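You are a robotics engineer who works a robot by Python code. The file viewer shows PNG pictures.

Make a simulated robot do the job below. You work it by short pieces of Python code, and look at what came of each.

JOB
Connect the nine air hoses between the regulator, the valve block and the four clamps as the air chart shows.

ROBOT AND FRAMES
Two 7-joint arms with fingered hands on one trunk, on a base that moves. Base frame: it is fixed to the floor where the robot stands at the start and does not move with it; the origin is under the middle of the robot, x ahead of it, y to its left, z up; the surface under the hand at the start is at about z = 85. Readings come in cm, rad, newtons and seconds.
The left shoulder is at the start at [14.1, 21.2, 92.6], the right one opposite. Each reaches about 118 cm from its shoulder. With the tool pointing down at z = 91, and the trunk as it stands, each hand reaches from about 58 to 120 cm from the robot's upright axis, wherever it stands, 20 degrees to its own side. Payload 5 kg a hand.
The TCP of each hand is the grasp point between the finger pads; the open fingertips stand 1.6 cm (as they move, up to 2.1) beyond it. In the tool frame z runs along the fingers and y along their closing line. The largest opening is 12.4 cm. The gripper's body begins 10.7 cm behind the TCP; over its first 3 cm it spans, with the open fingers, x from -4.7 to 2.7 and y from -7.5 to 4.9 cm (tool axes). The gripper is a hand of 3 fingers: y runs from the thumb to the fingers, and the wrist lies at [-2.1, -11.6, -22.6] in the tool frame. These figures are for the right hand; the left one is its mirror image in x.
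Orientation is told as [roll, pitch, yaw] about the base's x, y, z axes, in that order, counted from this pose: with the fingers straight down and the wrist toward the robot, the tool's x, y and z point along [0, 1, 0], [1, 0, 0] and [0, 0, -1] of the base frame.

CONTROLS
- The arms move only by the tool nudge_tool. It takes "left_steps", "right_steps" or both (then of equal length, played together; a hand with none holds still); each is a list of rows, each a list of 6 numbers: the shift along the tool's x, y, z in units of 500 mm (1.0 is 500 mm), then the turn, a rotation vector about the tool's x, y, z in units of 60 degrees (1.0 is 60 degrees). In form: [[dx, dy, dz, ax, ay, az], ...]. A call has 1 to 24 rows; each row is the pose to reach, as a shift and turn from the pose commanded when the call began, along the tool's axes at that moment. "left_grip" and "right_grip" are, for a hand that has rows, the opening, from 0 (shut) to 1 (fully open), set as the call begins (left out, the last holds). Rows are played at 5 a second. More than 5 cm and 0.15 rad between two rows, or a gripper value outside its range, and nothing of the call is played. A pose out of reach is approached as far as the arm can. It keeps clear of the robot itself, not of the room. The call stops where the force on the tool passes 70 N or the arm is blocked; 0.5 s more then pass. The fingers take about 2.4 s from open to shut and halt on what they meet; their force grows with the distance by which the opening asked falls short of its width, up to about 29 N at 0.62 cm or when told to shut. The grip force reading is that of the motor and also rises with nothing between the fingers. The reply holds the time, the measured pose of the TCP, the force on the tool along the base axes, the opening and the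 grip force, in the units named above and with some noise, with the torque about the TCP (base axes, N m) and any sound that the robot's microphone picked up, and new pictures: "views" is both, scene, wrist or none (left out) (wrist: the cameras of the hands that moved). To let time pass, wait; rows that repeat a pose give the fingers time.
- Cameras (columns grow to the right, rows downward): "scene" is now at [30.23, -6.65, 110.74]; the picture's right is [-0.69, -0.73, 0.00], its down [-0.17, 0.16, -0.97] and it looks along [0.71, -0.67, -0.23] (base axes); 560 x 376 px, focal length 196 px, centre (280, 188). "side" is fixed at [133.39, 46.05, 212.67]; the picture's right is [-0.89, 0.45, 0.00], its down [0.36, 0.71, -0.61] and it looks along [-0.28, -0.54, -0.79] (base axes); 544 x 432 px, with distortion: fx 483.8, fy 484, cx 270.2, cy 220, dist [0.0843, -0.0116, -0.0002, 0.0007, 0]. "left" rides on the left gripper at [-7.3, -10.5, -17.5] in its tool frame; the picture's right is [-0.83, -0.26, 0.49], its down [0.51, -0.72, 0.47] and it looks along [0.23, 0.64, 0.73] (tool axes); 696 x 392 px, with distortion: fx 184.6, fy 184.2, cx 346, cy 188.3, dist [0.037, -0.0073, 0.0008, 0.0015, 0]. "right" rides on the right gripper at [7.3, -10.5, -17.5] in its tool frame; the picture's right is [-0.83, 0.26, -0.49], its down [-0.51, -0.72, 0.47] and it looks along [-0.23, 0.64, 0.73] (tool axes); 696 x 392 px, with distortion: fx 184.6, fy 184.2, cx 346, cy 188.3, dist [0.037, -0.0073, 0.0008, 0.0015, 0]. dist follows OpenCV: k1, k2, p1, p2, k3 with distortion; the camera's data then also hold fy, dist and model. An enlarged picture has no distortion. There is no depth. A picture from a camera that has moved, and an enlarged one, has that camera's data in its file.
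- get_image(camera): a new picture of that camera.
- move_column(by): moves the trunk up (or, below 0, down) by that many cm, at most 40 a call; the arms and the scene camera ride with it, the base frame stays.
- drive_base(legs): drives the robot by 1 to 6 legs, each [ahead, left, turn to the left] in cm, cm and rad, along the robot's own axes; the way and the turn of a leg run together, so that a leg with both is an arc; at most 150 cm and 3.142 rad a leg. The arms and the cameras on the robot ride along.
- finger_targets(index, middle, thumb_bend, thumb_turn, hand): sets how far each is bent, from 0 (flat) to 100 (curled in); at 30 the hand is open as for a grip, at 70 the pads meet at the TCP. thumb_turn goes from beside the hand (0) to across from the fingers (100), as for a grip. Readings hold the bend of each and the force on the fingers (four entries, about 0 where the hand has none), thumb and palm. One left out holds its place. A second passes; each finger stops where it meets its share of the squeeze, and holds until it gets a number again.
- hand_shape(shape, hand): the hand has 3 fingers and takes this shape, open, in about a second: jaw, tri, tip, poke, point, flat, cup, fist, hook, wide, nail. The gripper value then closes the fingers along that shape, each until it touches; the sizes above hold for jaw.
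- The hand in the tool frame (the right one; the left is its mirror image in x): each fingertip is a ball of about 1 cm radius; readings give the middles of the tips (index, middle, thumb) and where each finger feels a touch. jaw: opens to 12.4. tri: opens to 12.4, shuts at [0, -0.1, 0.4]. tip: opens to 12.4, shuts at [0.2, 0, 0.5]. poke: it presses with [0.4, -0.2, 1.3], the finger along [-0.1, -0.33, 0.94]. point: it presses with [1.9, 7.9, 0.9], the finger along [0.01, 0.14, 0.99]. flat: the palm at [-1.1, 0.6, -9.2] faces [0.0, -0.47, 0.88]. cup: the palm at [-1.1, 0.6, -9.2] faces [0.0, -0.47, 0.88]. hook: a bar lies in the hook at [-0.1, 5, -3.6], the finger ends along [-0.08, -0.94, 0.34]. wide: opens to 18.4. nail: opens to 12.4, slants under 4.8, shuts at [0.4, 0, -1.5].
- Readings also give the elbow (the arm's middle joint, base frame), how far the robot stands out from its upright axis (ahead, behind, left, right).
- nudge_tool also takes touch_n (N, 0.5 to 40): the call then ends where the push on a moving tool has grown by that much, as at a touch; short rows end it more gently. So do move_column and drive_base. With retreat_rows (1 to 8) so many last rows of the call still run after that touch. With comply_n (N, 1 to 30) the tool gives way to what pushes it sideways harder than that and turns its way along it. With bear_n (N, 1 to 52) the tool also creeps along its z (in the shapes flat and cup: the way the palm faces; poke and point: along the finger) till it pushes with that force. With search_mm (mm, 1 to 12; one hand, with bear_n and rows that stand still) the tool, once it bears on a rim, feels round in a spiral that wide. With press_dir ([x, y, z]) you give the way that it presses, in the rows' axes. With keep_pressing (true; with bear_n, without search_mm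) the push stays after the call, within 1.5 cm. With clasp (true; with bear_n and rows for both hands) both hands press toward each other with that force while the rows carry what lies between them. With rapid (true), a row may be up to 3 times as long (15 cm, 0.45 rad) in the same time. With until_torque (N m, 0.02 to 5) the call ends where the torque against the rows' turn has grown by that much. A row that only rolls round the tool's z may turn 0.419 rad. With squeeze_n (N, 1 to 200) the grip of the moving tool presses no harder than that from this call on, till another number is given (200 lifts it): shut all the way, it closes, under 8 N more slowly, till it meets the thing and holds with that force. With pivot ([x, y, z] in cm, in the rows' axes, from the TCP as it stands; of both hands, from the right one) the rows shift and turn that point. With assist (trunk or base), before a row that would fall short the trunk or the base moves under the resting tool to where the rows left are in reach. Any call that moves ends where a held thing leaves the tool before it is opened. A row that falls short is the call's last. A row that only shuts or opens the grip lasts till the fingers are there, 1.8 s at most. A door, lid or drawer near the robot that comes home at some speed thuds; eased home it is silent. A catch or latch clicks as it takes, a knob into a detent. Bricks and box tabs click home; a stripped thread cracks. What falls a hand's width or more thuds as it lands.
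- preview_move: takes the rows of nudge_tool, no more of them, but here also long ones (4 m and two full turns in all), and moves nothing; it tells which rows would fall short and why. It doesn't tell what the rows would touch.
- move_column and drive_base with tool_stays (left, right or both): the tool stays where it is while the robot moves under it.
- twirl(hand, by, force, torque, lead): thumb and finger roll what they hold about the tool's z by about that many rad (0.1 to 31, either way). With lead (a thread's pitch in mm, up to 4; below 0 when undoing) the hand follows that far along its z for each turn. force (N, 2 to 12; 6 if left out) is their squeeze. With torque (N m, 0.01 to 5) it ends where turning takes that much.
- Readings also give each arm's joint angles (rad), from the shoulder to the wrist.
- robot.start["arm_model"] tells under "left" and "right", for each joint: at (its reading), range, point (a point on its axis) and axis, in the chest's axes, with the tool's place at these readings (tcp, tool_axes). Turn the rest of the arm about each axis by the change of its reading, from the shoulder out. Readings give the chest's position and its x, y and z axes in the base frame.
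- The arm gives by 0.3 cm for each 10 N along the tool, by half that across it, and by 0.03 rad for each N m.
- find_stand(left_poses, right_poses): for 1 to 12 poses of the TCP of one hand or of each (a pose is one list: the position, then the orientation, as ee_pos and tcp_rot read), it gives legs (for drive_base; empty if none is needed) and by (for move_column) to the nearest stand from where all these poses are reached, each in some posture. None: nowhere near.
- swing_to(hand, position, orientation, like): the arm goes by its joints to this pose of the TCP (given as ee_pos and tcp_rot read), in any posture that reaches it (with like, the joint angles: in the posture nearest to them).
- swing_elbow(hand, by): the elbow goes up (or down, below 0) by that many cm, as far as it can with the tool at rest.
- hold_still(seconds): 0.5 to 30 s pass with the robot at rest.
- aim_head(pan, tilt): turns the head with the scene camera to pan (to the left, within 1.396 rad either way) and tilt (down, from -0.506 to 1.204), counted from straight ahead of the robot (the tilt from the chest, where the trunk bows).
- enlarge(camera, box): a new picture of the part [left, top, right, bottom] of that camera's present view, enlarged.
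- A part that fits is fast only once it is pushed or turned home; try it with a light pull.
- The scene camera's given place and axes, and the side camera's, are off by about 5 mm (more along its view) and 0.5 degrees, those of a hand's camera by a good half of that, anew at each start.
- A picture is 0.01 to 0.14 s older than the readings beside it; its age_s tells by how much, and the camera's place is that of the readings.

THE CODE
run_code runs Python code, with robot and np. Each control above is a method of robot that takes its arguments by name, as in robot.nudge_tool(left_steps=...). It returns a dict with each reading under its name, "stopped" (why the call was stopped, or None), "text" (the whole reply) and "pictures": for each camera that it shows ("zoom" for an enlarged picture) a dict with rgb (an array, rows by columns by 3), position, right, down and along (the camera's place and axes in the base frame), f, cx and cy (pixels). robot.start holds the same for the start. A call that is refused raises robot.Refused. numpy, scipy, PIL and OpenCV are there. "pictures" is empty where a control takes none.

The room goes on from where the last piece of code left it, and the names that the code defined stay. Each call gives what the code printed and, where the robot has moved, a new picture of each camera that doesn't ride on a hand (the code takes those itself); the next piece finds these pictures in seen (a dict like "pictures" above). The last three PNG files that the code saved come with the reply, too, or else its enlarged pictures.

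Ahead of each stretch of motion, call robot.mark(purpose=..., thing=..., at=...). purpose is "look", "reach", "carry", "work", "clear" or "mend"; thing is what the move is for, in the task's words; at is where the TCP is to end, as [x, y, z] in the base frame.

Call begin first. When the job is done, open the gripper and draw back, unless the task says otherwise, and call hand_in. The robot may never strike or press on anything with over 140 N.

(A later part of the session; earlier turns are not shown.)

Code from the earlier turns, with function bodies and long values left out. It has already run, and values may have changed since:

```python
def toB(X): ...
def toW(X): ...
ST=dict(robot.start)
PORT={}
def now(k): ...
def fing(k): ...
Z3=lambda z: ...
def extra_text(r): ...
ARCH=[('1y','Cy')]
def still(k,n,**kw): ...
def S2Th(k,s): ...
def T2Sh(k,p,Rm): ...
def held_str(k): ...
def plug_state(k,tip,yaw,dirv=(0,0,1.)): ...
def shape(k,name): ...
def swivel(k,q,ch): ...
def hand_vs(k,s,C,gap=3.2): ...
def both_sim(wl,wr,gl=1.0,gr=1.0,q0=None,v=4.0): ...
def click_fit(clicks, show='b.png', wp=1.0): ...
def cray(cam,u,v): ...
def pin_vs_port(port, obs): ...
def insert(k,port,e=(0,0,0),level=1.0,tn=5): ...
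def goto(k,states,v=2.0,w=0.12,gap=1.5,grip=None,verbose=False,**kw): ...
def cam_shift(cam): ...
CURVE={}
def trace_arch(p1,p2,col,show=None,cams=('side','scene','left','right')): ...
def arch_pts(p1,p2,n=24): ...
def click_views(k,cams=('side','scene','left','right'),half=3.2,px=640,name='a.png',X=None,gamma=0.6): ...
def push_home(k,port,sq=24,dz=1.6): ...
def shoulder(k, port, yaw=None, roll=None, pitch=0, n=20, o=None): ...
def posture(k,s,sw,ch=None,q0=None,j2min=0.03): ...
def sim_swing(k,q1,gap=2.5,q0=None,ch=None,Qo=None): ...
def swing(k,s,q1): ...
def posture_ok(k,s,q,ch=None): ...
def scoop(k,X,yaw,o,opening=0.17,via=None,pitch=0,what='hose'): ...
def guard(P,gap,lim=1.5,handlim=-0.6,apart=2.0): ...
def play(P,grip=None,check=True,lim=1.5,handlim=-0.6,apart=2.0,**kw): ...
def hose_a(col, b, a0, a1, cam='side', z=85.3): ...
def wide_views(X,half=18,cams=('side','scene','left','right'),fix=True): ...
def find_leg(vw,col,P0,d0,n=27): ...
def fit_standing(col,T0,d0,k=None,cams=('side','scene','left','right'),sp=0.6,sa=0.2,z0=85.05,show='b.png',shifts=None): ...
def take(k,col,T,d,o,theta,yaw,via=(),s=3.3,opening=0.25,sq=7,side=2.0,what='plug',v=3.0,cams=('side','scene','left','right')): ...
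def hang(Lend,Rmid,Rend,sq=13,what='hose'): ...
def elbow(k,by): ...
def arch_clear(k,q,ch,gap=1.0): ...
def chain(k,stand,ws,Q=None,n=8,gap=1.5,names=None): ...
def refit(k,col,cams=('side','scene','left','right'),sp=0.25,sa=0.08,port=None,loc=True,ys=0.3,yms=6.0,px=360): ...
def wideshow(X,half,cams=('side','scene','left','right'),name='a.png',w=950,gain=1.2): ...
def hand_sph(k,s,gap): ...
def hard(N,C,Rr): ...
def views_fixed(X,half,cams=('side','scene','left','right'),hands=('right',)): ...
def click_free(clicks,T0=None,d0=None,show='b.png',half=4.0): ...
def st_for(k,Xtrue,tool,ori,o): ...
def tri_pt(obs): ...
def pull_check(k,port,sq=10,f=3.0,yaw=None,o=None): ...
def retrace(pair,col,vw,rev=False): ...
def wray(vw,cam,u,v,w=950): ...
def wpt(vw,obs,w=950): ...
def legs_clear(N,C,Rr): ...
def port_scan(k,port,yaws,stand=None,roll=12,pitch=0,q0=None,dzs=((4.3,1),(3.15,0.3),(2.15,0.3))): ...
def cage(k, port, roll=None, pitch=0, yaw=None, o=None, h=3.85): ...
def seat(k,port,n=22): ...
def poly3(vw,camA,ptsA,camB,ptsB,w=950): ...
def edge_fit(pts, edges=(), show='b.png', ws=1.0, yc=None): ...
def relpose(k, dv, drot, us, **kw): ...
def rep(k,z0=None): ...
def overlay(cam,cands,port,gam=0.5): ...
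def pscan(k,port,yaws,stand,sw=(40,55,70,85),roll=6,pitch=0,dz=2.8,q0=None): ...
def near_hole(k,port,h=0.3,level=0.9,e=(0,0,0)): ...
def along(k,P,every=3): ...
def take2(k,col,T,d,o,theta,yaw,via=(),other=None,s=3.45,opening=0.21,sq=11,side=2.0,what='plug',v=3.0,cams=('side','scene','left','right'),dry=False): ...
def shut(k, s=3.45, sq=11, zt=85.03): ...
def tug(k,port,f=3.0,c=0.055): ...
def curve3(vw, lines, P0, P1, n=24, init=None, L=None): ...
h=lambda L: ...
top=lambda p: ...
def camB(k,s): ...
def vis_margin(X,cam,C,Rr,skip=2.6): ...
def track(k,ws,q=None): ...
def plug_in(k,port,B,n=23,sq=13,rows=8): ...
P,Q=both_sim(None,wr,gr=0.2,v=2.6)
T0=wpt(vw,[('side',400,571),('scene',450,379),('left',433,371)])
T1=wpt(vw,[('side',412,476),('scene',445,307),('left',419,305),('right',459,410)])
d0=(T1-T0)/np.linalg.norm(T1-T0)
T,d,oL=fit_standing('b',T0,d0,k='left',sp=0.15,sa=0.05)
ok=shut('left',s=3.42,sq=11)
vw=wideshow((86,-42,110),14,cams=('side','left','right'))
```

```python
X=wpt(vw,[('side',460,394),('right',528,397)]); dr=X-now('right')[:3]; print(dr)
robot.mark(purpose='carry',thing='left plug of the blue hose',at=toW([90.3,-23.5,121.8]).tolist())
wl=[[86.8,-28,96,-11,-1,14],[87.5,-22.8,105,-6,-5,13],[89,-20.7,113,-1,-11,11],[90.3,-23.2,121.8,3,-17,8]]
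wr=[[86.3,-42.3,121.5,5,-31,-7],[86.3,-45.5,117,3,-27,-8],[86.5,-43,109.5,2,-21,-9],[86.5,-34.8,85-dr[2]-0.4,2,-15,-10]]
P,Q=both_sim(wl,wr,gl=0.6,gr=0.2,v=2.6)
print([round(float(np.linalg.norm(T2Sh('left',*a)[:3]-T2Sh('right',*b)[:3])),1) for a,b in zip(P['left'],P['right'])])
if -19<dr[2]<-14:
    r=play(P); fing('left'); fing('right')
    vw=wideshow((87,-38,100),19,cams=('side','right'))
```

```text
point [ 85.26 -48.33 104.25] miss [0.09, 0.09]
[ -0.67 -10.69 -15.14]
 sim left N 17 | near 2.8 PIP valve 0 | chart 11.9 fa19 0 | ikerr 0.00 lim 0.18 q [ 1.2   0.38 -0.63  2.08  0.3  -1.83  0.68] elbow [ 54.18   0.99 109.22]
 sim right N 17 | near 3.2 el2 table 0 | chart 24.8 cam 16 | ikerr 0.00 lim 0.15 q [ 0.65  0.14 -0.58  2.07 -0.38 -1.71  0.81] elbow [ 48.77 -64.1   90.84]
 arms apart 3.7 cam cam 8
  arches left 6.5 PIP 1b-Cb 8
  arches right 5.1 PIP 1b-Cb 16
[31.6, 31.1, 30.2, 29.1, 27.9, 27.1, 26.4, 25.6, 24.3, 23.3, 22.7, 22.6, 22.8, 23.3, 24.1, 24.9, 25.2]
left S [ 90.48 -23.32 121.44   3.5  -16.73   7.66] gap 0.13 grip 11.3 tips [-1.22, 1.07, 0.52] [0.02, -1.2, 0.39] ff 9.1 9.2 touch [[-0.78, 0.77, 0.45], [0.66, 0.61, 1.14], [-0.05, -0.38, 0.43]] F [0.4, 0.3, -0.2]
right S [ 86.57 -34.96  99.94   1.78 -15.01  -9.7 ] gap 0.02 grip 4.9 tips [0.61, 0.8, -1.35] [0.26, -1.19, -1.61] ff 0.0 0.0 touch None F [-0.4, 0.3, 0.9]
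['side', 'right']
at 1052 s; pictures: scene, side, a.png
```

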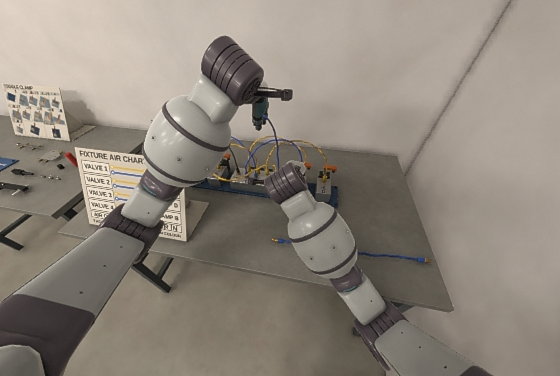

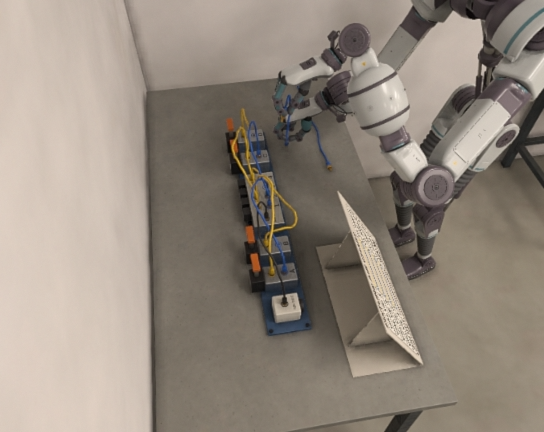

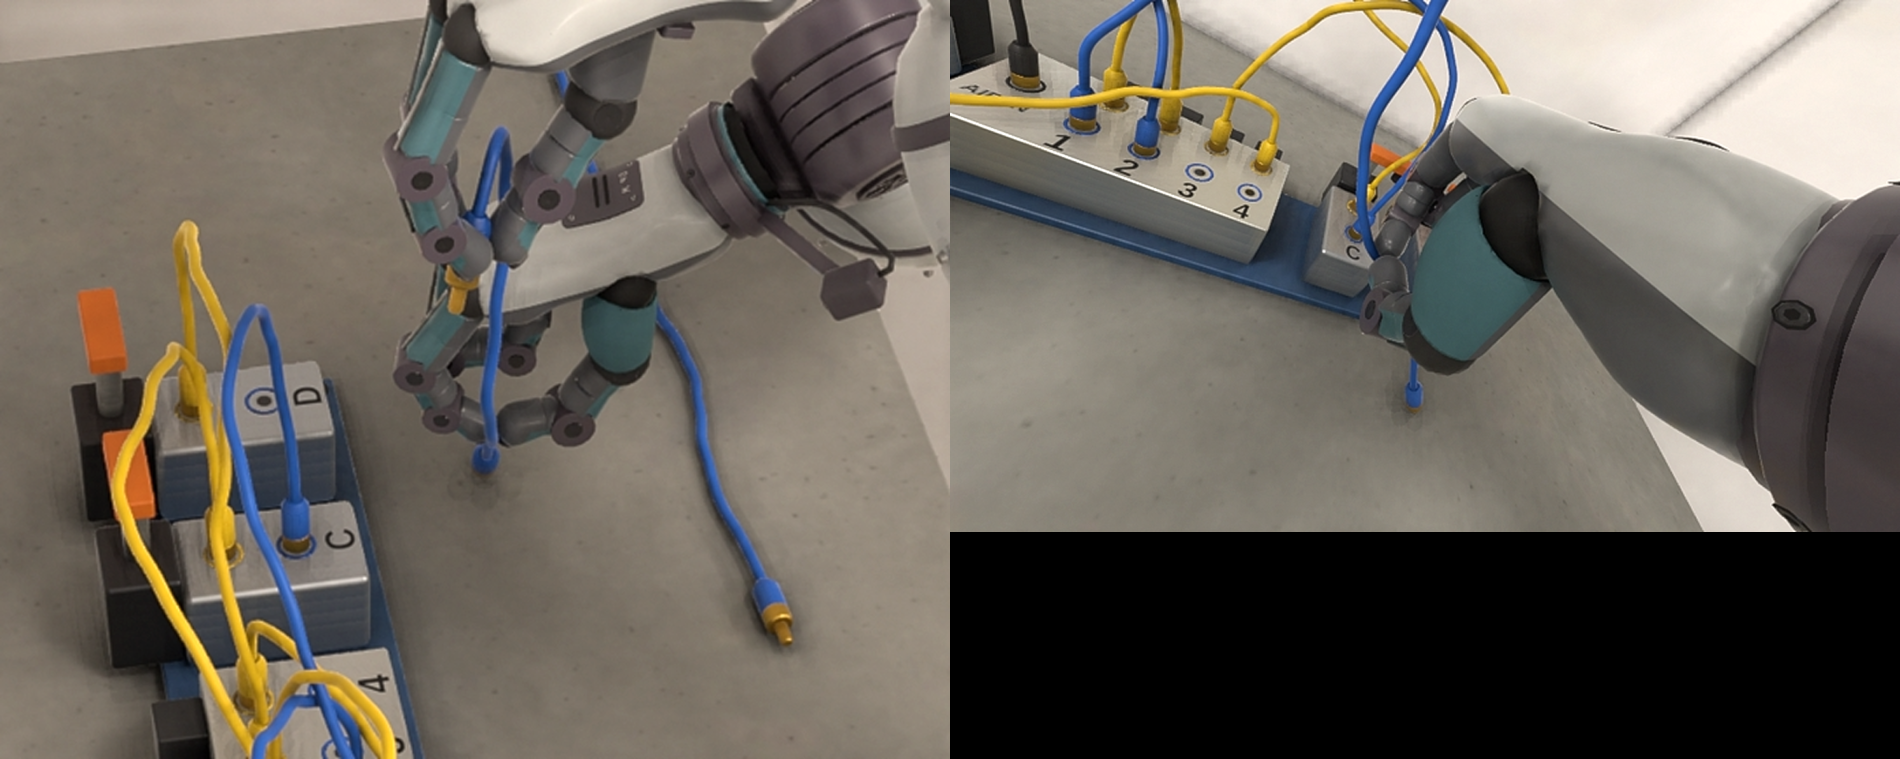

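```python
X=wpt(vw,[('side',484,476),('right',463,412)])
robot.mark(purpose='reach',thing='right plug of the blue hose',at=toW(X+Z3(3.5)).tolist())
r=still('right',2,right_grip=0.28,squeeze_n=200)
P,Q=both_sim([[90.2,-24.2,121.9,3,-17,8],[89.3,-27.5,122.2,3,-18,8]],[[86.8,-43,100.3,1,-14,-13],[87,-54,99,0,-12.5,-17]],gl=0.4,gr=3.5,v=3.0)
r=play(P); fing('right'); fing('left')
shape('right','tri')
vw=wideshow((87,-43,95),13)
```

```text
point [ 84.5  -46.91  84.68] miss [0.11, 0.11]
  > stops so far: 1
 sim left N 8 | near 11.9 el1 CHART 6 | chart 11.9 el1 6 | ikerr 0.00 lim 0.13 q [ 1.21  0.31 -0.68  2.1   0.24 -1.88  0.72] elbow [ 55.74  -1.81 109.07]
 sim right N 8 | near 4.4 el1 table 0 | chart 25.4 cam 0 | ikerr 0.00 lim 0.26 q [ 0.51  0.36 -0.3   2.21 -0.21 -1.72  0.75] elbow [ 44.72 -75.85  90.95]
 arms apart 9.1 fa19 cam 0
  arches left 11.8 tip 1b-Cb 0
  arches right 5.1 PIP 1b-Cb 0
right S [ 86.93 -54.21  99.08  -0.11 -12.55 -17.15] gap 3.46 grip 0.0 tips [0.37, 2.71, -1.54] [0.34, -2.81, -1.53] ff 0.0 0.1 touch None F [0.5, -0.2, 0.3]
left S [ 89.58 -27.82 122.1    3.38 -17.65   7.61] gap 0.13 grip 11.2 tips [-1.35, 0.97, 0.43] [0.02, -1.2, 0.39] ff 10.4 9.4 touch [[-0.7, 0.66, 0.41], [0.7, 0.62, 0.66], [-0.05, -0.41, 0.26]] F [-0.6, 0.8, -0.5]
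['side', 'scene', 'left', 'right']
at 1060 s; pictures: scene, side, a.png
```

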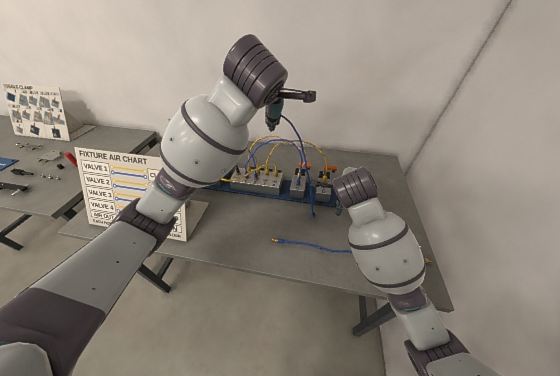

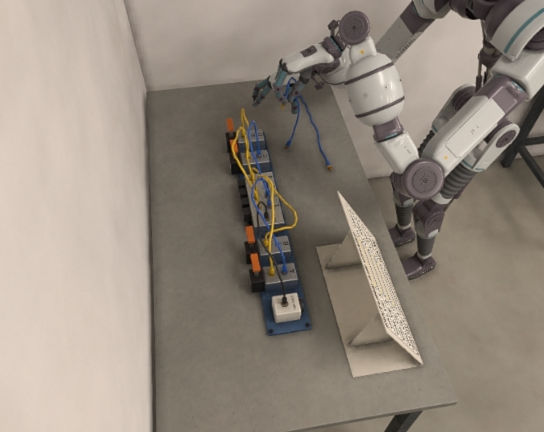

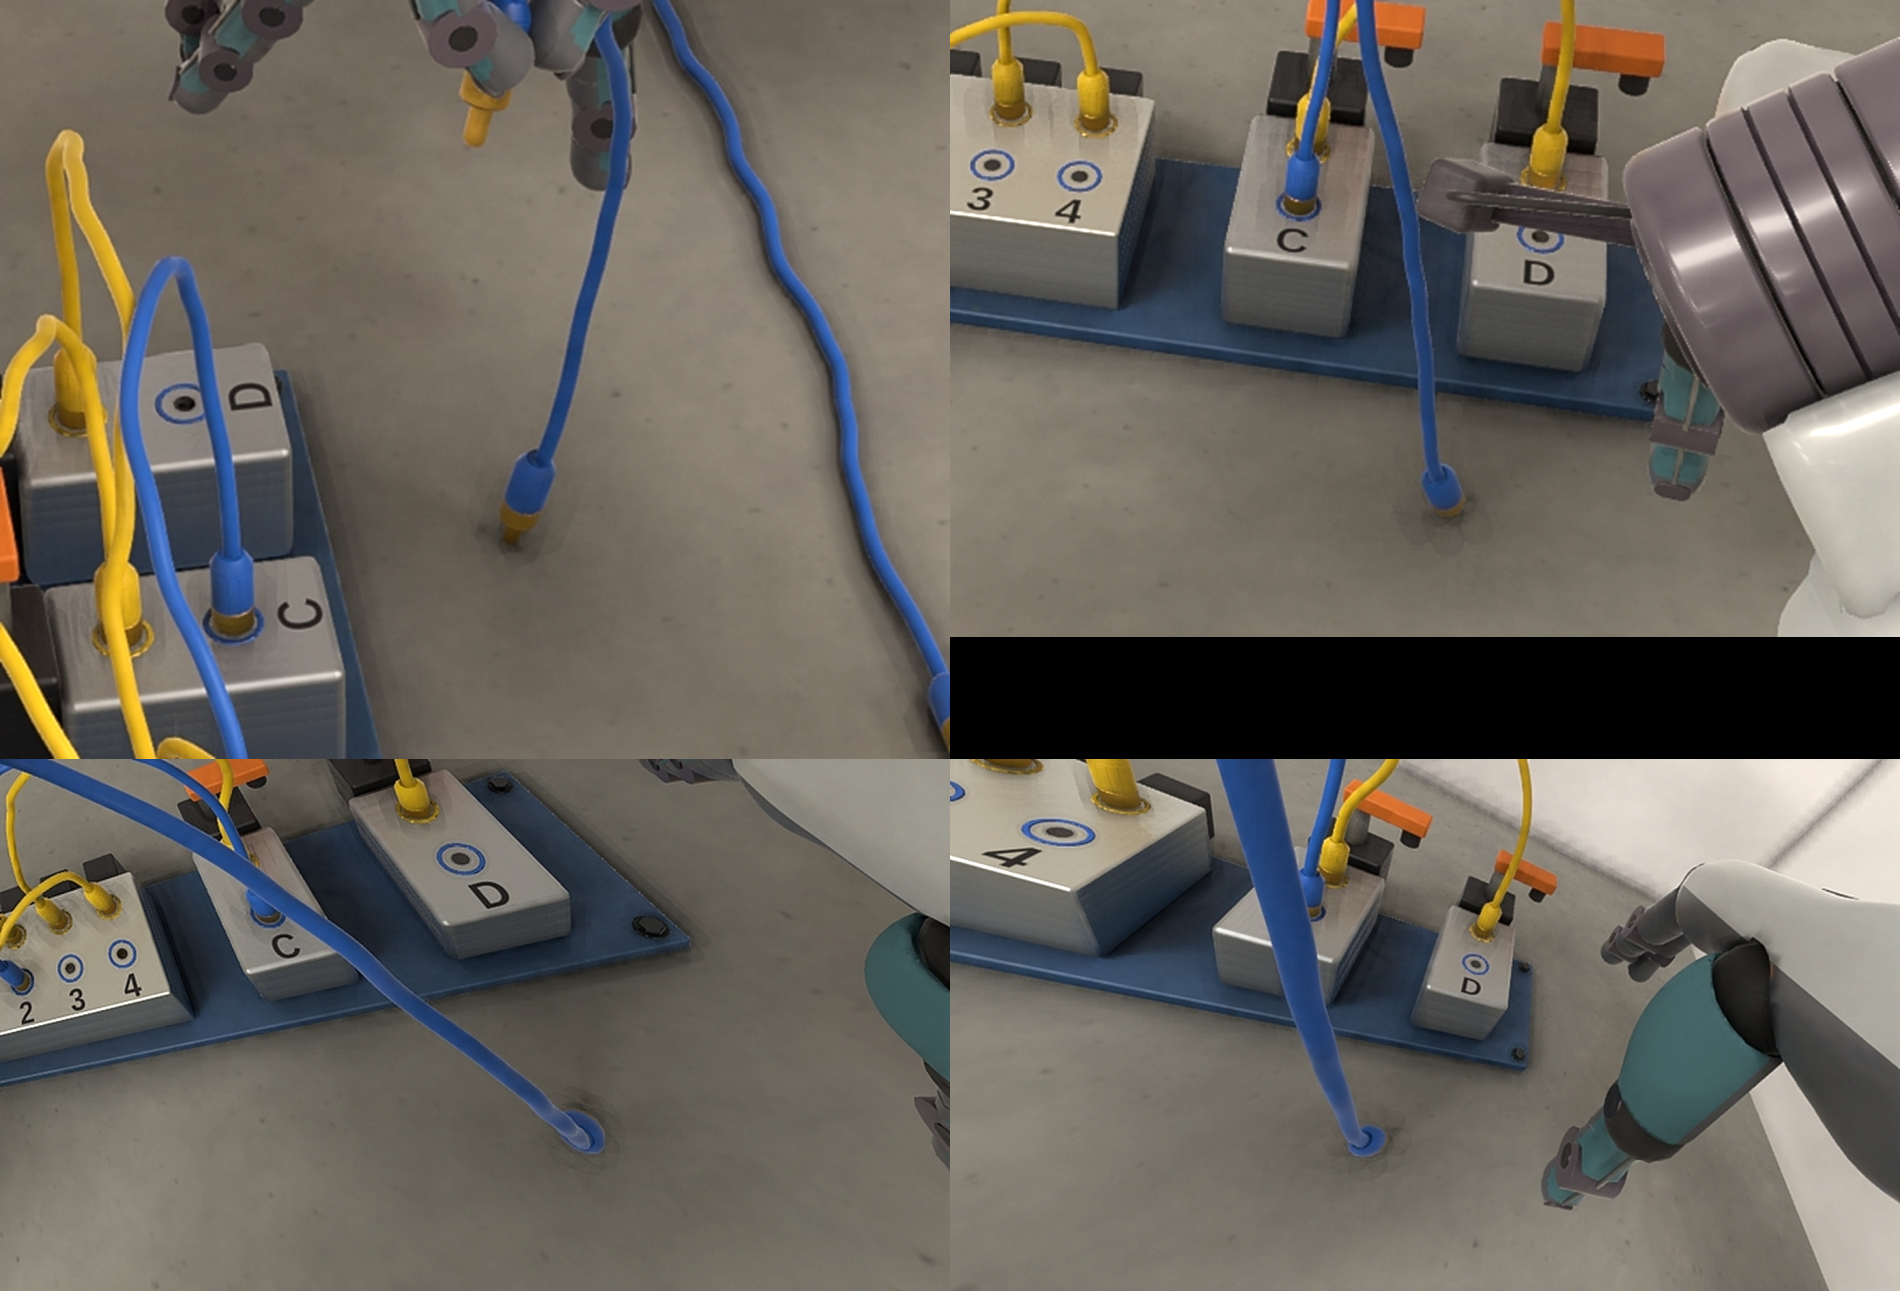

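```python
T1=wpt(vw,[('side',540,460),('scene',486,473),('left',583,378),('right',413,380)])
o_,v_=wray(vw,'side',509,541); T0=o_+v_*(85.05-o_[2])/v_[2]
d0=(T1-T0)/np.linalg.norm(T1-T0); print(T0,d0,np.linalg.norm(T1-T0))
T,d,oR=fit_standing('b',T0,d0,k='right',sp=0.2,sa=0.06); print(oR)
take2('right','b',T,d,np.array([-0.1,-0.1,-0.15]),76,-15,via=[(85.5,-53,95,-2,-14,-15)],v=1.7,s=3.55,dry=True)
```

```text
point [ 83.84 -44.4   89.26] miss [0.52, 0.17, 0.29, 0.09]
[ 85.16 -45.27  85.05] [-0.29  0.19  0.94] 4.497651340308849
left ports [] shift [0. 0. 0.] | vs cmd [ 0.06 -0.36 -0.13]
right ports ['Db', '4b'] shift [-0.02 -0.01 -0.08] | vs cmd [ 0.01 -0.02  0.08]
scene ports ['4b', '3b'] shift [-0.01  0.07  0.01]
tip [ 85.04 -45.36  85.02] dir [-0.31  0.26  0.91] elev 66.1 az 139.9 | side 0.21/0.72 scene 0.11/0.62 left 0.17/0.62 right 0.19/0.62
[ 0.01 -0.02  0.08]
grasp [ 84.  -44.3  88.4   2.6 -21.1 -10.8]
 sim right N 11 | near 3.1 mtip table 10 | chart 32.9 cam 10 | ikerr 0.00 lim 0.25 q [ 0.36  0.31 -0.52  2.15 -0.47 -1.42  0.93] elbow [ 37.43 -74.41  88.31]
 arms apart 16.2 cam wr1 0
  arches right 10.7 PIP 3y-Dy 0
at 1066 s; pictures: b.png
```

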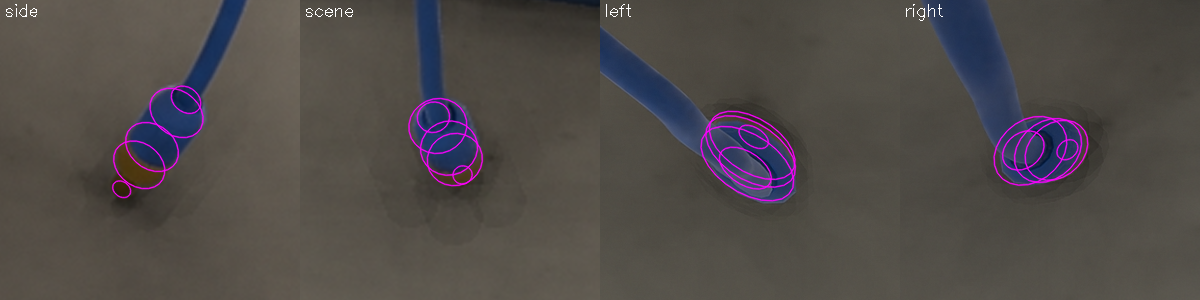

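```python
for i in range(2):
    T,d,oR=fit_standing('b',T,d,k='right',sp=0.2,sa=0.08)
vw=wideshow((86,-38,104),20,cams=('side','scene'))
```

```text
left ports [] shift [0. 0. 0.] | vs cmd [ 0.06 -0.37 -0.13]
right ports ['Db', '4b'] shift [-0.02 -0.01 -0.09] | vs cmd [ 0.02 -0.    0.07]
scene ports ['4b', '3b'] shift [-0.01  0.07  0.01]
tip [ 85.02 -45.46  85.02] dir [-0.29  0.23  0.93] elev 68.1 az 142.1 | side 0.23/0.72 scene 0.14/0.69 left 0.13/0.62 right 0.19/0.62
left ports [] shift [0. 0. 0.] | vs cmd [ 0.06 -0.37 -0.13]
right ports ['Db', '4b'] shift [-0.01 -0.01 -0.1 ] | vs cmd [ 0.03 -0.01  0.07]
scene ports ['4b', '3b'] shift [-0.01  0.07  0.01]
tip [ 85.06 -45.37  85.03] dir [-0.28  0.25  0.92] elev 67.6 az 138.2 | side 0.22/0.72 scene 0.15/0.69 left 0.17/0.62 right 0.16/0.62
['side', 'scene']
at 1082 s; pictures: b.png, a.png
```

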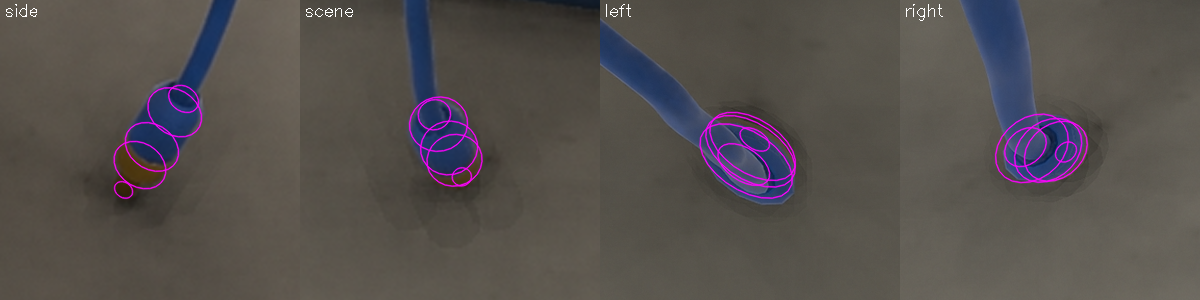

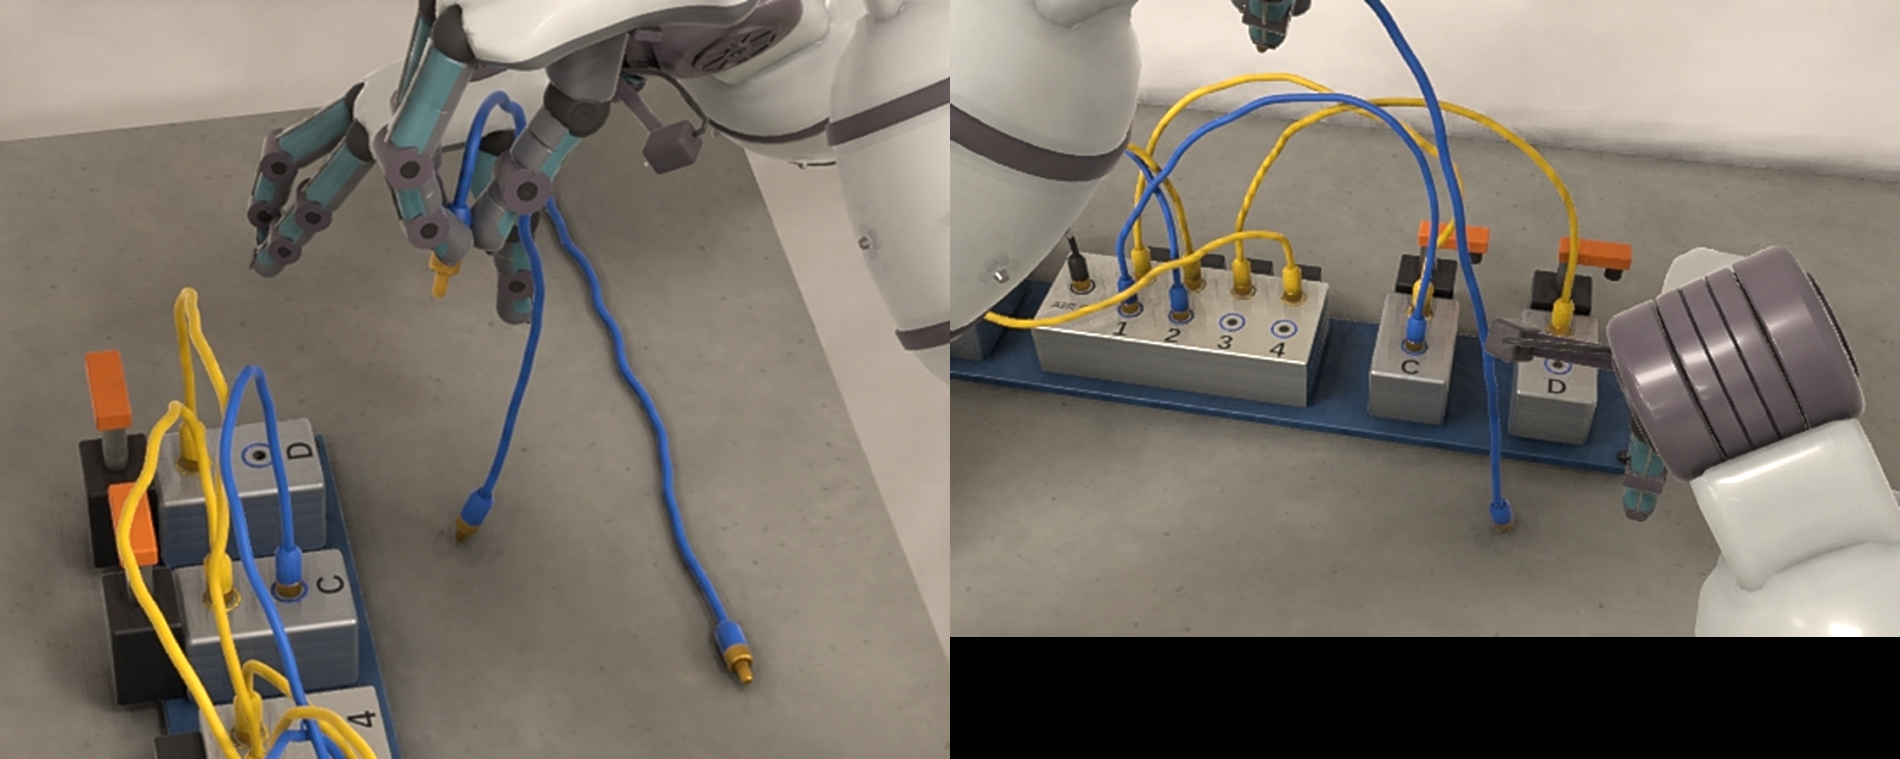

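```python
T=np.array([85.04,-45.4,85.03]); d=np.array([-0.29,0.245,0.925]); d/=np.linalg.norm(d)
take2('right','b',T,d,np.array([-0.05,-0.15,-0.2]),76,-15,via=[(85.2,-53,95,0,-16,-14)],v=1.7,s=3.5,what='right plug of the blue hose',cams=('side','right'))
```

```text
grasp [ 84.1 -44.4  88.5   3.5 -19.8 -11.4]
 sim right N 11 | near 3.1 mtip table 10 | chart 33.2 cam 10 | ikerr 0.00 lim 0.25 q [ 0.36  0.3  -0.5   2.15 -0.45 -1.42  0.91] elbow [ 37.31 -73.91  88.16]
 arms apart 16.4 cam wr1 0
  arches right 10.8 PIP 3y-Dy 0
right S [ 84.1  -44.36  88.48   3.27 -19.65 -11.47] gap 2.53 grip 0.0 tips [1.27, 2.28, 0.5] [-0.07, -2.31, 0.34] ff 0.1 0.0 touch None F [0.3, 0.3, -0.8]
right ports ['4b', '3b'] shift [-0.07  0.09 -0.11] | vs cmd [-0.08  0.04 -0.12]
right tip [ 85.03 -45.46  84.95] dir [-0.29  0.33  0.9 ] elev 64.2 az 131.6 | side 0.22/0.62 right 0.18/0.57
   in hand: theta 71.6 yawmis -1.3 pinch at 3.73 offset [ 0.09 -0.07  0.03] | moved [ 0.03 -0.24 -0.17]
at 1085 s; pictures: scene, side, a.png
```

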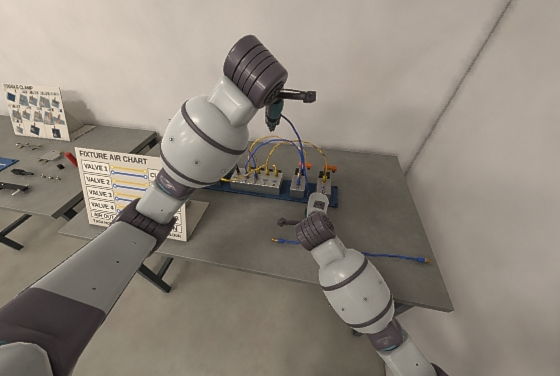

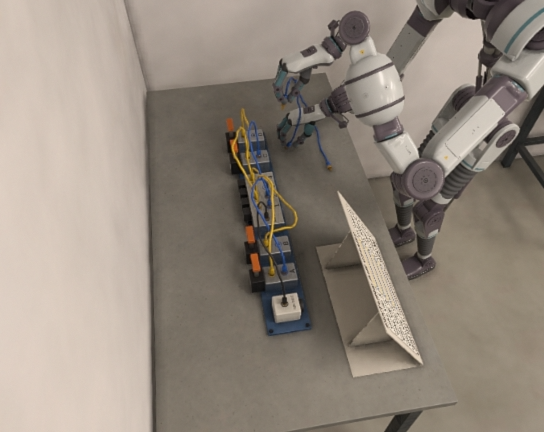

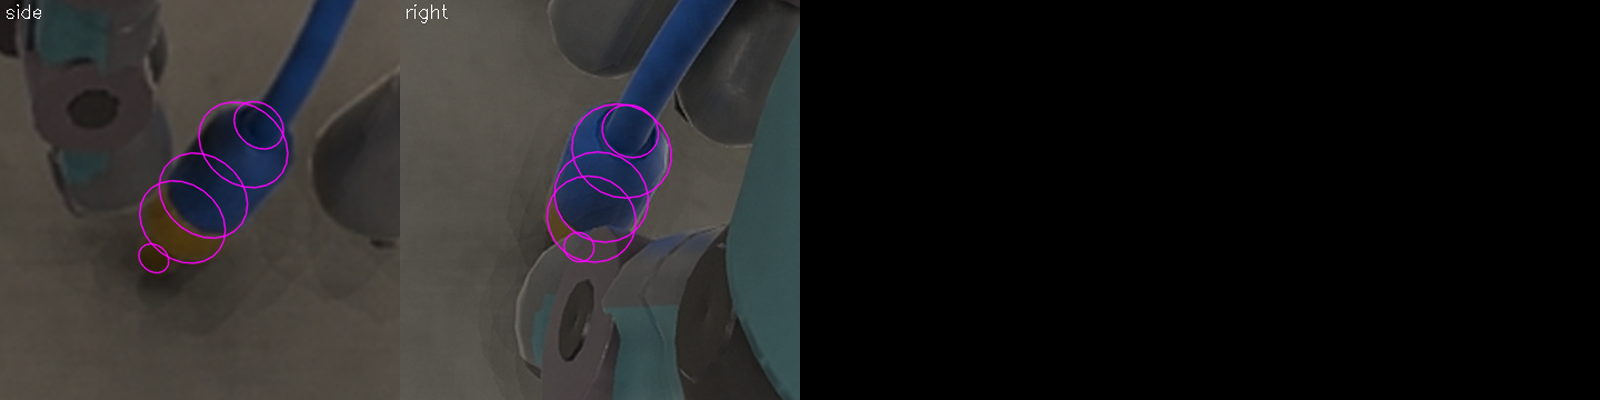

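```python
import inspect
print(PORT); print(now('left'),now('right')); print(ARCH)
```

```text
{'Dy': array([100.34, -47.92,  91.13]), 'Db': array([ 96.51, -47.9 ,  91.13]), 'Cy': array([100.39, -36.84,  91.13]), 'Cb': array([ 96.57, -36.81,  91.13]), 'By': array([100.58,   1.42,  91.13]), 'Bb': array([96.76,  1.44, 91.13]), 'Ay': array([100.63,  11.46,  91.13]), 'Ab': array([96.82, 11.48, 91.13]), '4y': array([100.44, -26.45,  91.13]), '4b': array([ 96.62, -26.43,  91.13]), '3y': array([100.46, -22.22,  91.13]), '3b': array([ 96.64, -22.2 ,  91.13]), '2y': array([100.48, -18.  ,  91.13]), '2b': array([ 96.66, -17.97,  91.13]), '1y': array([100.5 , -13.77,  91.13]), '1b': array([ 96.68, -13.75,  91.13]), 'IN': array([98.62, -9.03, 91.13]), 'OUT': array([98.77, 21.52, 91.13])}
[ 89.57 -27.85 122.07   3.38 -17.65   7.61] [ 84.1  -44.36  88.48   3.27 -19.65 -11.47]
[('1y', 'Cy'), ('IN', 'OUT'), ('2y', 'Ay'), ('2b', 'Ab'), ('3y', 'Dy'), ('4y', 'By'), ('1b', 'Cb')]
at 1085 s; pictures: none, as the robot has not moved
```

```python
robot.mark(purpose='reach',thing='second plug of the blue hose for valve 3 - clamp D',at=toW(now('right')[:3]).tolist())
ok=shut('right',s=3.5,sq=10); print(ok)
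vw=wideshow([92,-30,102],26)
```

```text
off (tool) [ 0.05 -0.06  0.16]
  > stops so far: 1
  > stops so far: 1
right S [ 84.06 -44.45  88.47   3.27 -19.65 -11.47] gap 0.44 grip 7.1 tips [1.26, 1.21, 0.54] [-0.03, -1.55, 0.3] ff 3.9 4.5 touch [[0.63, 0.67, 0.52], [-0.59, 0.43, 1.32], [0.18, -0.73, 0.37]] F [-0.08, -0.02, 0.18]
   sank -88.47 F [-0.07 -0.04  0.18] M [-0.04 -0.   -0.01] [3.9, 1.3, 0.0, 0.0, 4.5, 0.0] [[1.26, 1.21, 0.54], [-1.22, 0.84, 0.46], [-0.03, -1.55, 0.3]]
True
['side', 'scene', 'left', 'right']
at 1087 s; pictures: scene, side, a.png
```

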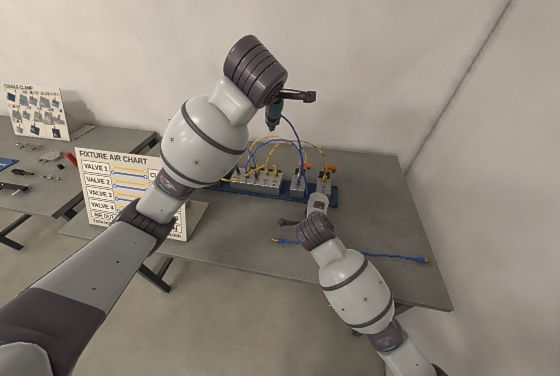

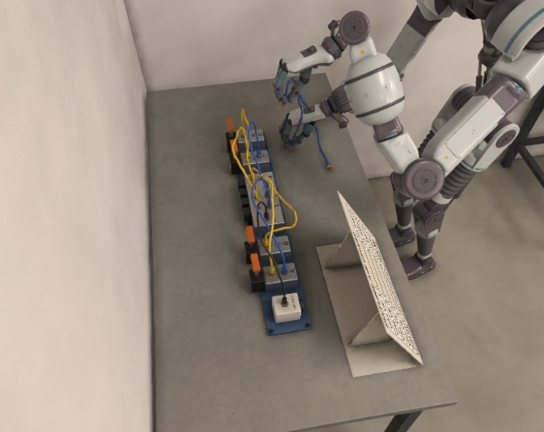

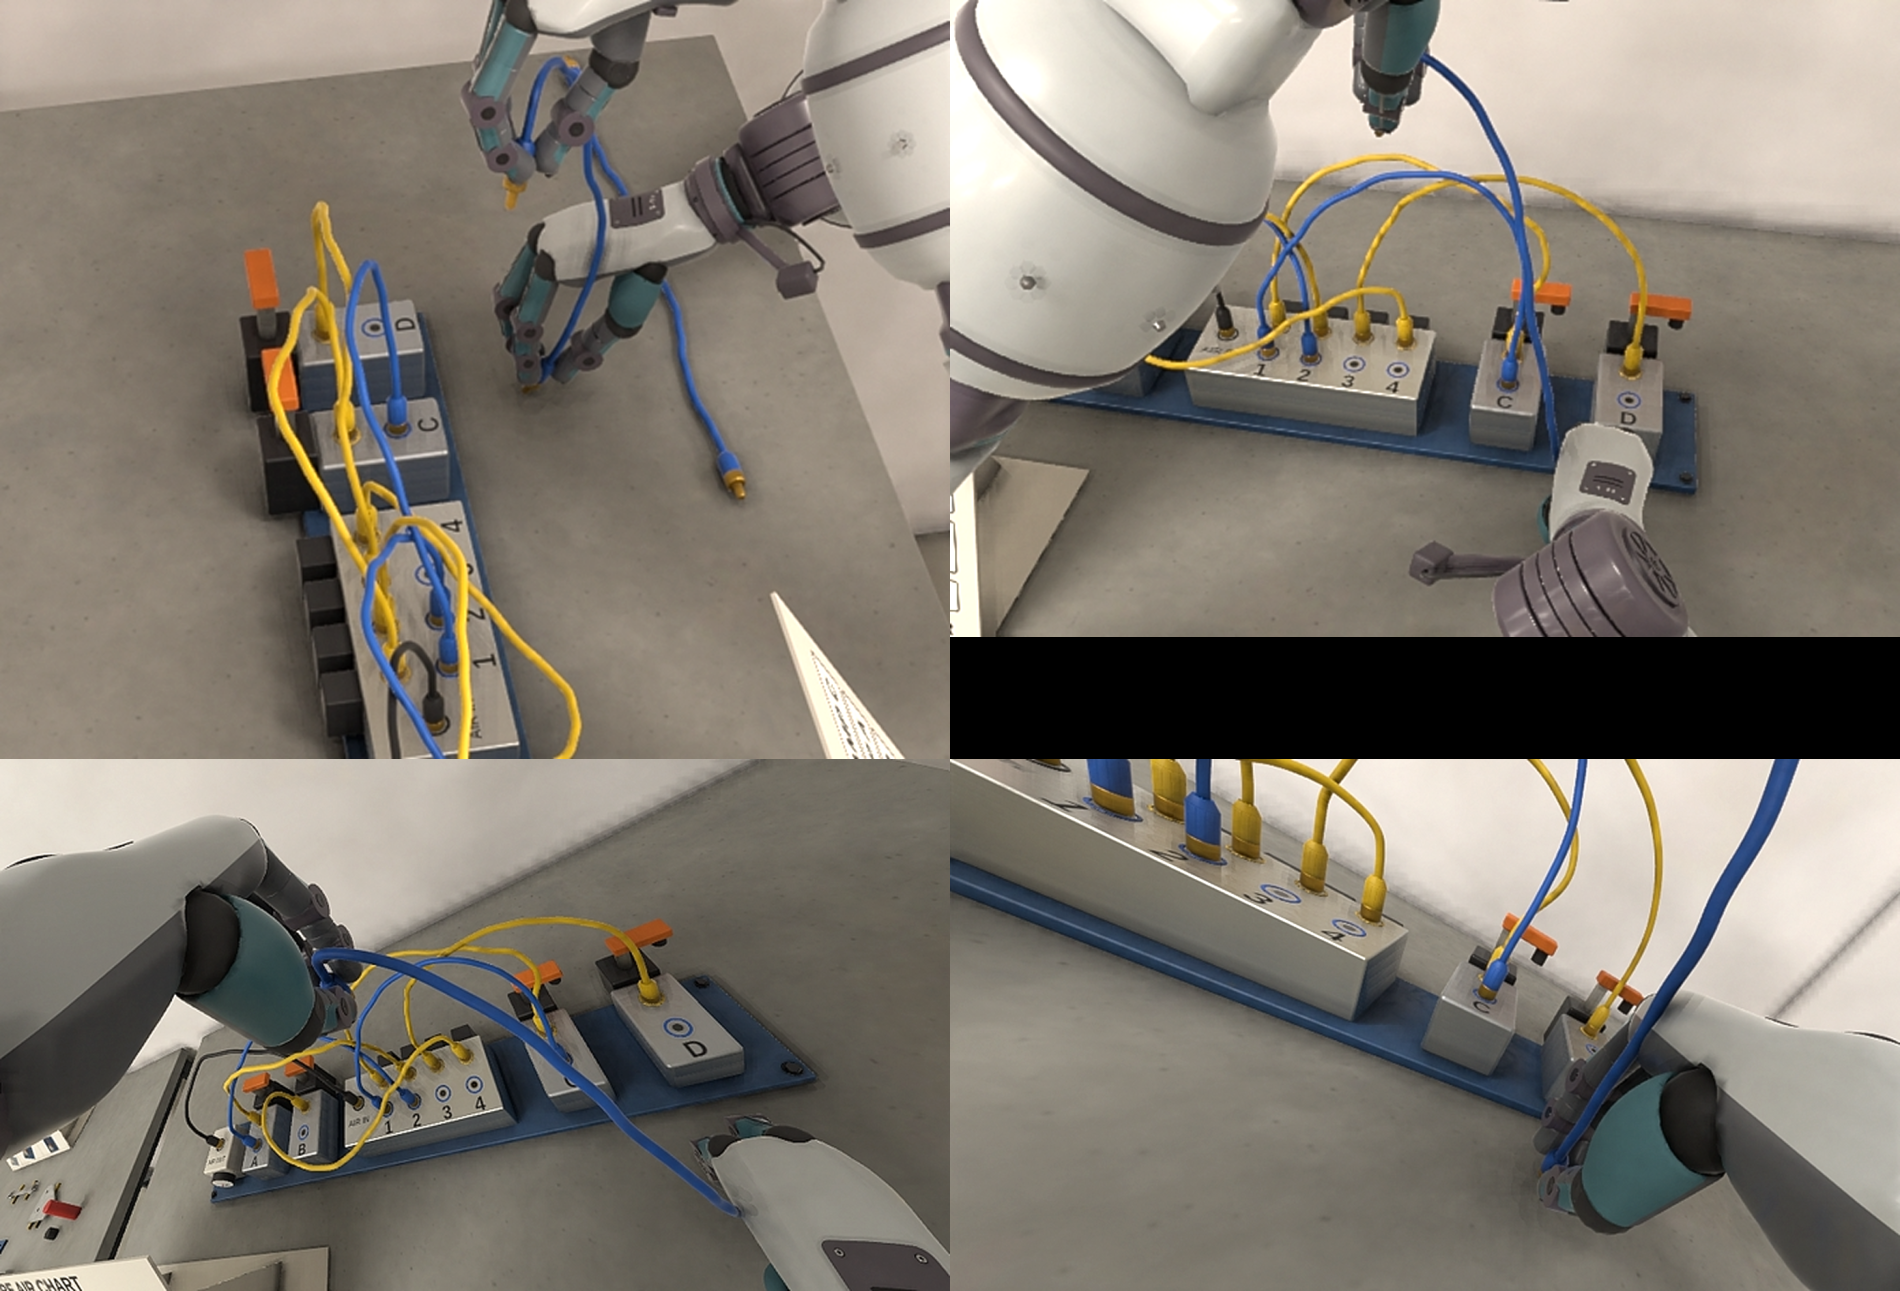

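```python
print(held_str('left'),held_str('right'))
for yaw in (0,8,16):
    s=plug_state('left',PORT['3b']+Z3(1.2),yaw); print(yaw,np.round(s,1))
    for key in CURVE: 
        h=hand_vs('left',s,CURVE[key],gap=1.0)
        if h[0]<1.5: print('   ',key,h)
sR=plug_state('right',PORT['Db']+Z3(1.2),-28); print(np.round(sR,1))
sL=plug_state('left',PORT['3b']+Z3(1.3)+np.array([-5.5,0,0]),8)
wl=[[88.5,-25,112,1,-14,8],[88.5,-22.8,101,0,-11,8],sL]
wr=[[84.3,-45.5,93,4,-19,-10],[85.5,-49,96,6,-17,-8],[87,-51,96,8,-15,-6]]
P,Q=both_sim(wl,wr)
print(np.round(CURVE[('4y','By')][::3],1))
```

```text
in hand: theta 81.9 yawmis 1.3 pinch at 3.42 offset [-0.  0. -0.] in hand: theta 71.6 yawmis -1.3 pinch at 3.50 offset [0. 0. 0.]
0 [ 96.6 -22.2  95.8  -8.1  -1.3  -0. ]
    ('2y', 'Ay') (0.7, 'mPIP')
    ('3y', 'Dy') (-0.4, 'PIP')
    ('4y', 'By') (-0.6, 'imid')
    ('1b', 'Cb') (-1.0, 'palm1')
8 [ 96.6 -22.2  95.8  -8.1  -1.3   8. ]
    ('2y', 'Ay') (0.2, 'mPIP')
    ('2b', 'Ab') (1.0, 'mprox')
    ('3y', 'Dy') (-0.3, 'PIP')
    ('4y', 'By') (-0.4, 'imid')
    ('1b', 'Cb') (-1.1, 'palm1')
16 [ 96.6 -22.2  95.8  -8.1  -1.3  16. ]
    ('2y', 'Ay') (-0.2, 'mPIP')
    ('2b', 'Ab') (0.6, 'mPIP')
    ('3y', 'Dy') (0.1, 'PIP')
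    ('4y', 'By') (-0.1, 'imid')
    ('1b', 'Cb') (-1.0, 'palm1')
[ 96.5 -47.9  95.8  18.4   1.3 -28. ]
 sim left N 9 | near 3.8 mtip valve 8 | chart 7.4 fa19 8 | ikerr 0.00 lim 0.14 q [ 0.88  0.44 -0.61  1.87  0.43 -1.47  0.71] elbow [43.5   1.81 99.44]
 sim right N 9 | near 3.3 mtip table 0 | chart 33.3 cam 0 | ikerr 0.00 lim 0.25 q [ 0.43  0.43 -0.28  2.24 -0.01 -1.46  0.76] elbow [ 41.48 -79.73  91.12]
 arms apart 7.7 cam cam 5
  arches left 0.8 mPIP 4y-By 8
  arches right 9.9 PIP 3y-Dy 8
[[100.4 -26.5  94.4]
 [100.3 -26.   97.3]
 [ 99.5 -23.9  98.9]
 [ 97.8 -21.4  99.1]
 [ 96.3 -18.8  98.8]
 [ 94.9 -16.3  97.8]
 [ 93.4 -14.   96.7]
 [ 91.9 -11.4  96.2]
 [ 90.5  -8.8  96.2]
 [ 90.1  -5.9  96.8]
 [ 90.8  -3.   97.5]
 [ 92.3  -0.5  98.1]
 [ 94.6   1.2  99.1]
 [ 97.5   1.9  99.4]
 [100.1   1.7  98.2]
 [100.6   1.3  95.4]]
at 1087 s; pictures: none, as the robot has not moved
```

```python
robot.mark(purpose='carry',thing='blue hose to valve 3',at=S2Th('left',sL)[0].tolist())
wl=[[88.5,-25,112,1,-14,8],[88.3,-22.8,101,-4,-7,8],sL]
wr=[[84.3,-45.5,93,5,-17,-11],[85.5,-48.5,96,8,-13,-10],[87,-50.5,96.5,10,-10,-10]]
P,Q=both_sim(wl,wr,v=3.0)
r=play(P); print(extra_text(r)); fing('left'); fing('right')
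vw=wideshow([94,-32,100],24)
```

```text
sim left N 11 | near 3.8 mtip valve 10 | chart 7.4 fa19 10 | ikerr 0.00 lim 0.14 q [ 0.87  0.43 -0.6   1.87  0.43 -1.47  0.7 ] elbow [43.45  1.52 99.21]
 sim right N 11 | near 3.2 mtip table 0 | chart 33.3 cam 0 | ikerr 0.00 lim 0.26 q [ 0.47  0.36 -0.25  2.23  0.01 -1.57  0.77] elbow [ 42.88 -76.73  90.53]
 arms apart 8.5 cam cam 7
  arches left 0.8 mPIP 4y-By 10
  arches right 9.5 PIP 3y-Dy 10
stops so far: 1
left S [ 91.22 -22.23  95.75  -7.73  -1.26   7.84] gap 0.27 grip 10.6 tips [-1.29, 1.17, 0.51] [0.02, -1.16, 0.25] ff 7.4 9.3 touch [[-0.69, 0.78, 0.44], [0.72, 0.65, 0.55], [-0.05, -0.31, 0.44]] F [-0.5, -0.1, 0.4]
right S [ 87.13 -50.67  96.49   9.97 -10.26  -9.87] gap 0.37 grip 8.8 tips [1.33, 1.11, 0.64] [-0.18, -1.39, 0.26] ff 7.0 7.4 touch [[0.77, 0.73, 0.51], [-0.52, 0.28, 0.89], [0.17, -0.58, 0.32]] F [-0.3, 0.2, -0.3]
['side', 'scene', 'left', 'right']
at 1090 s; pictures: scene, side, a.png
```

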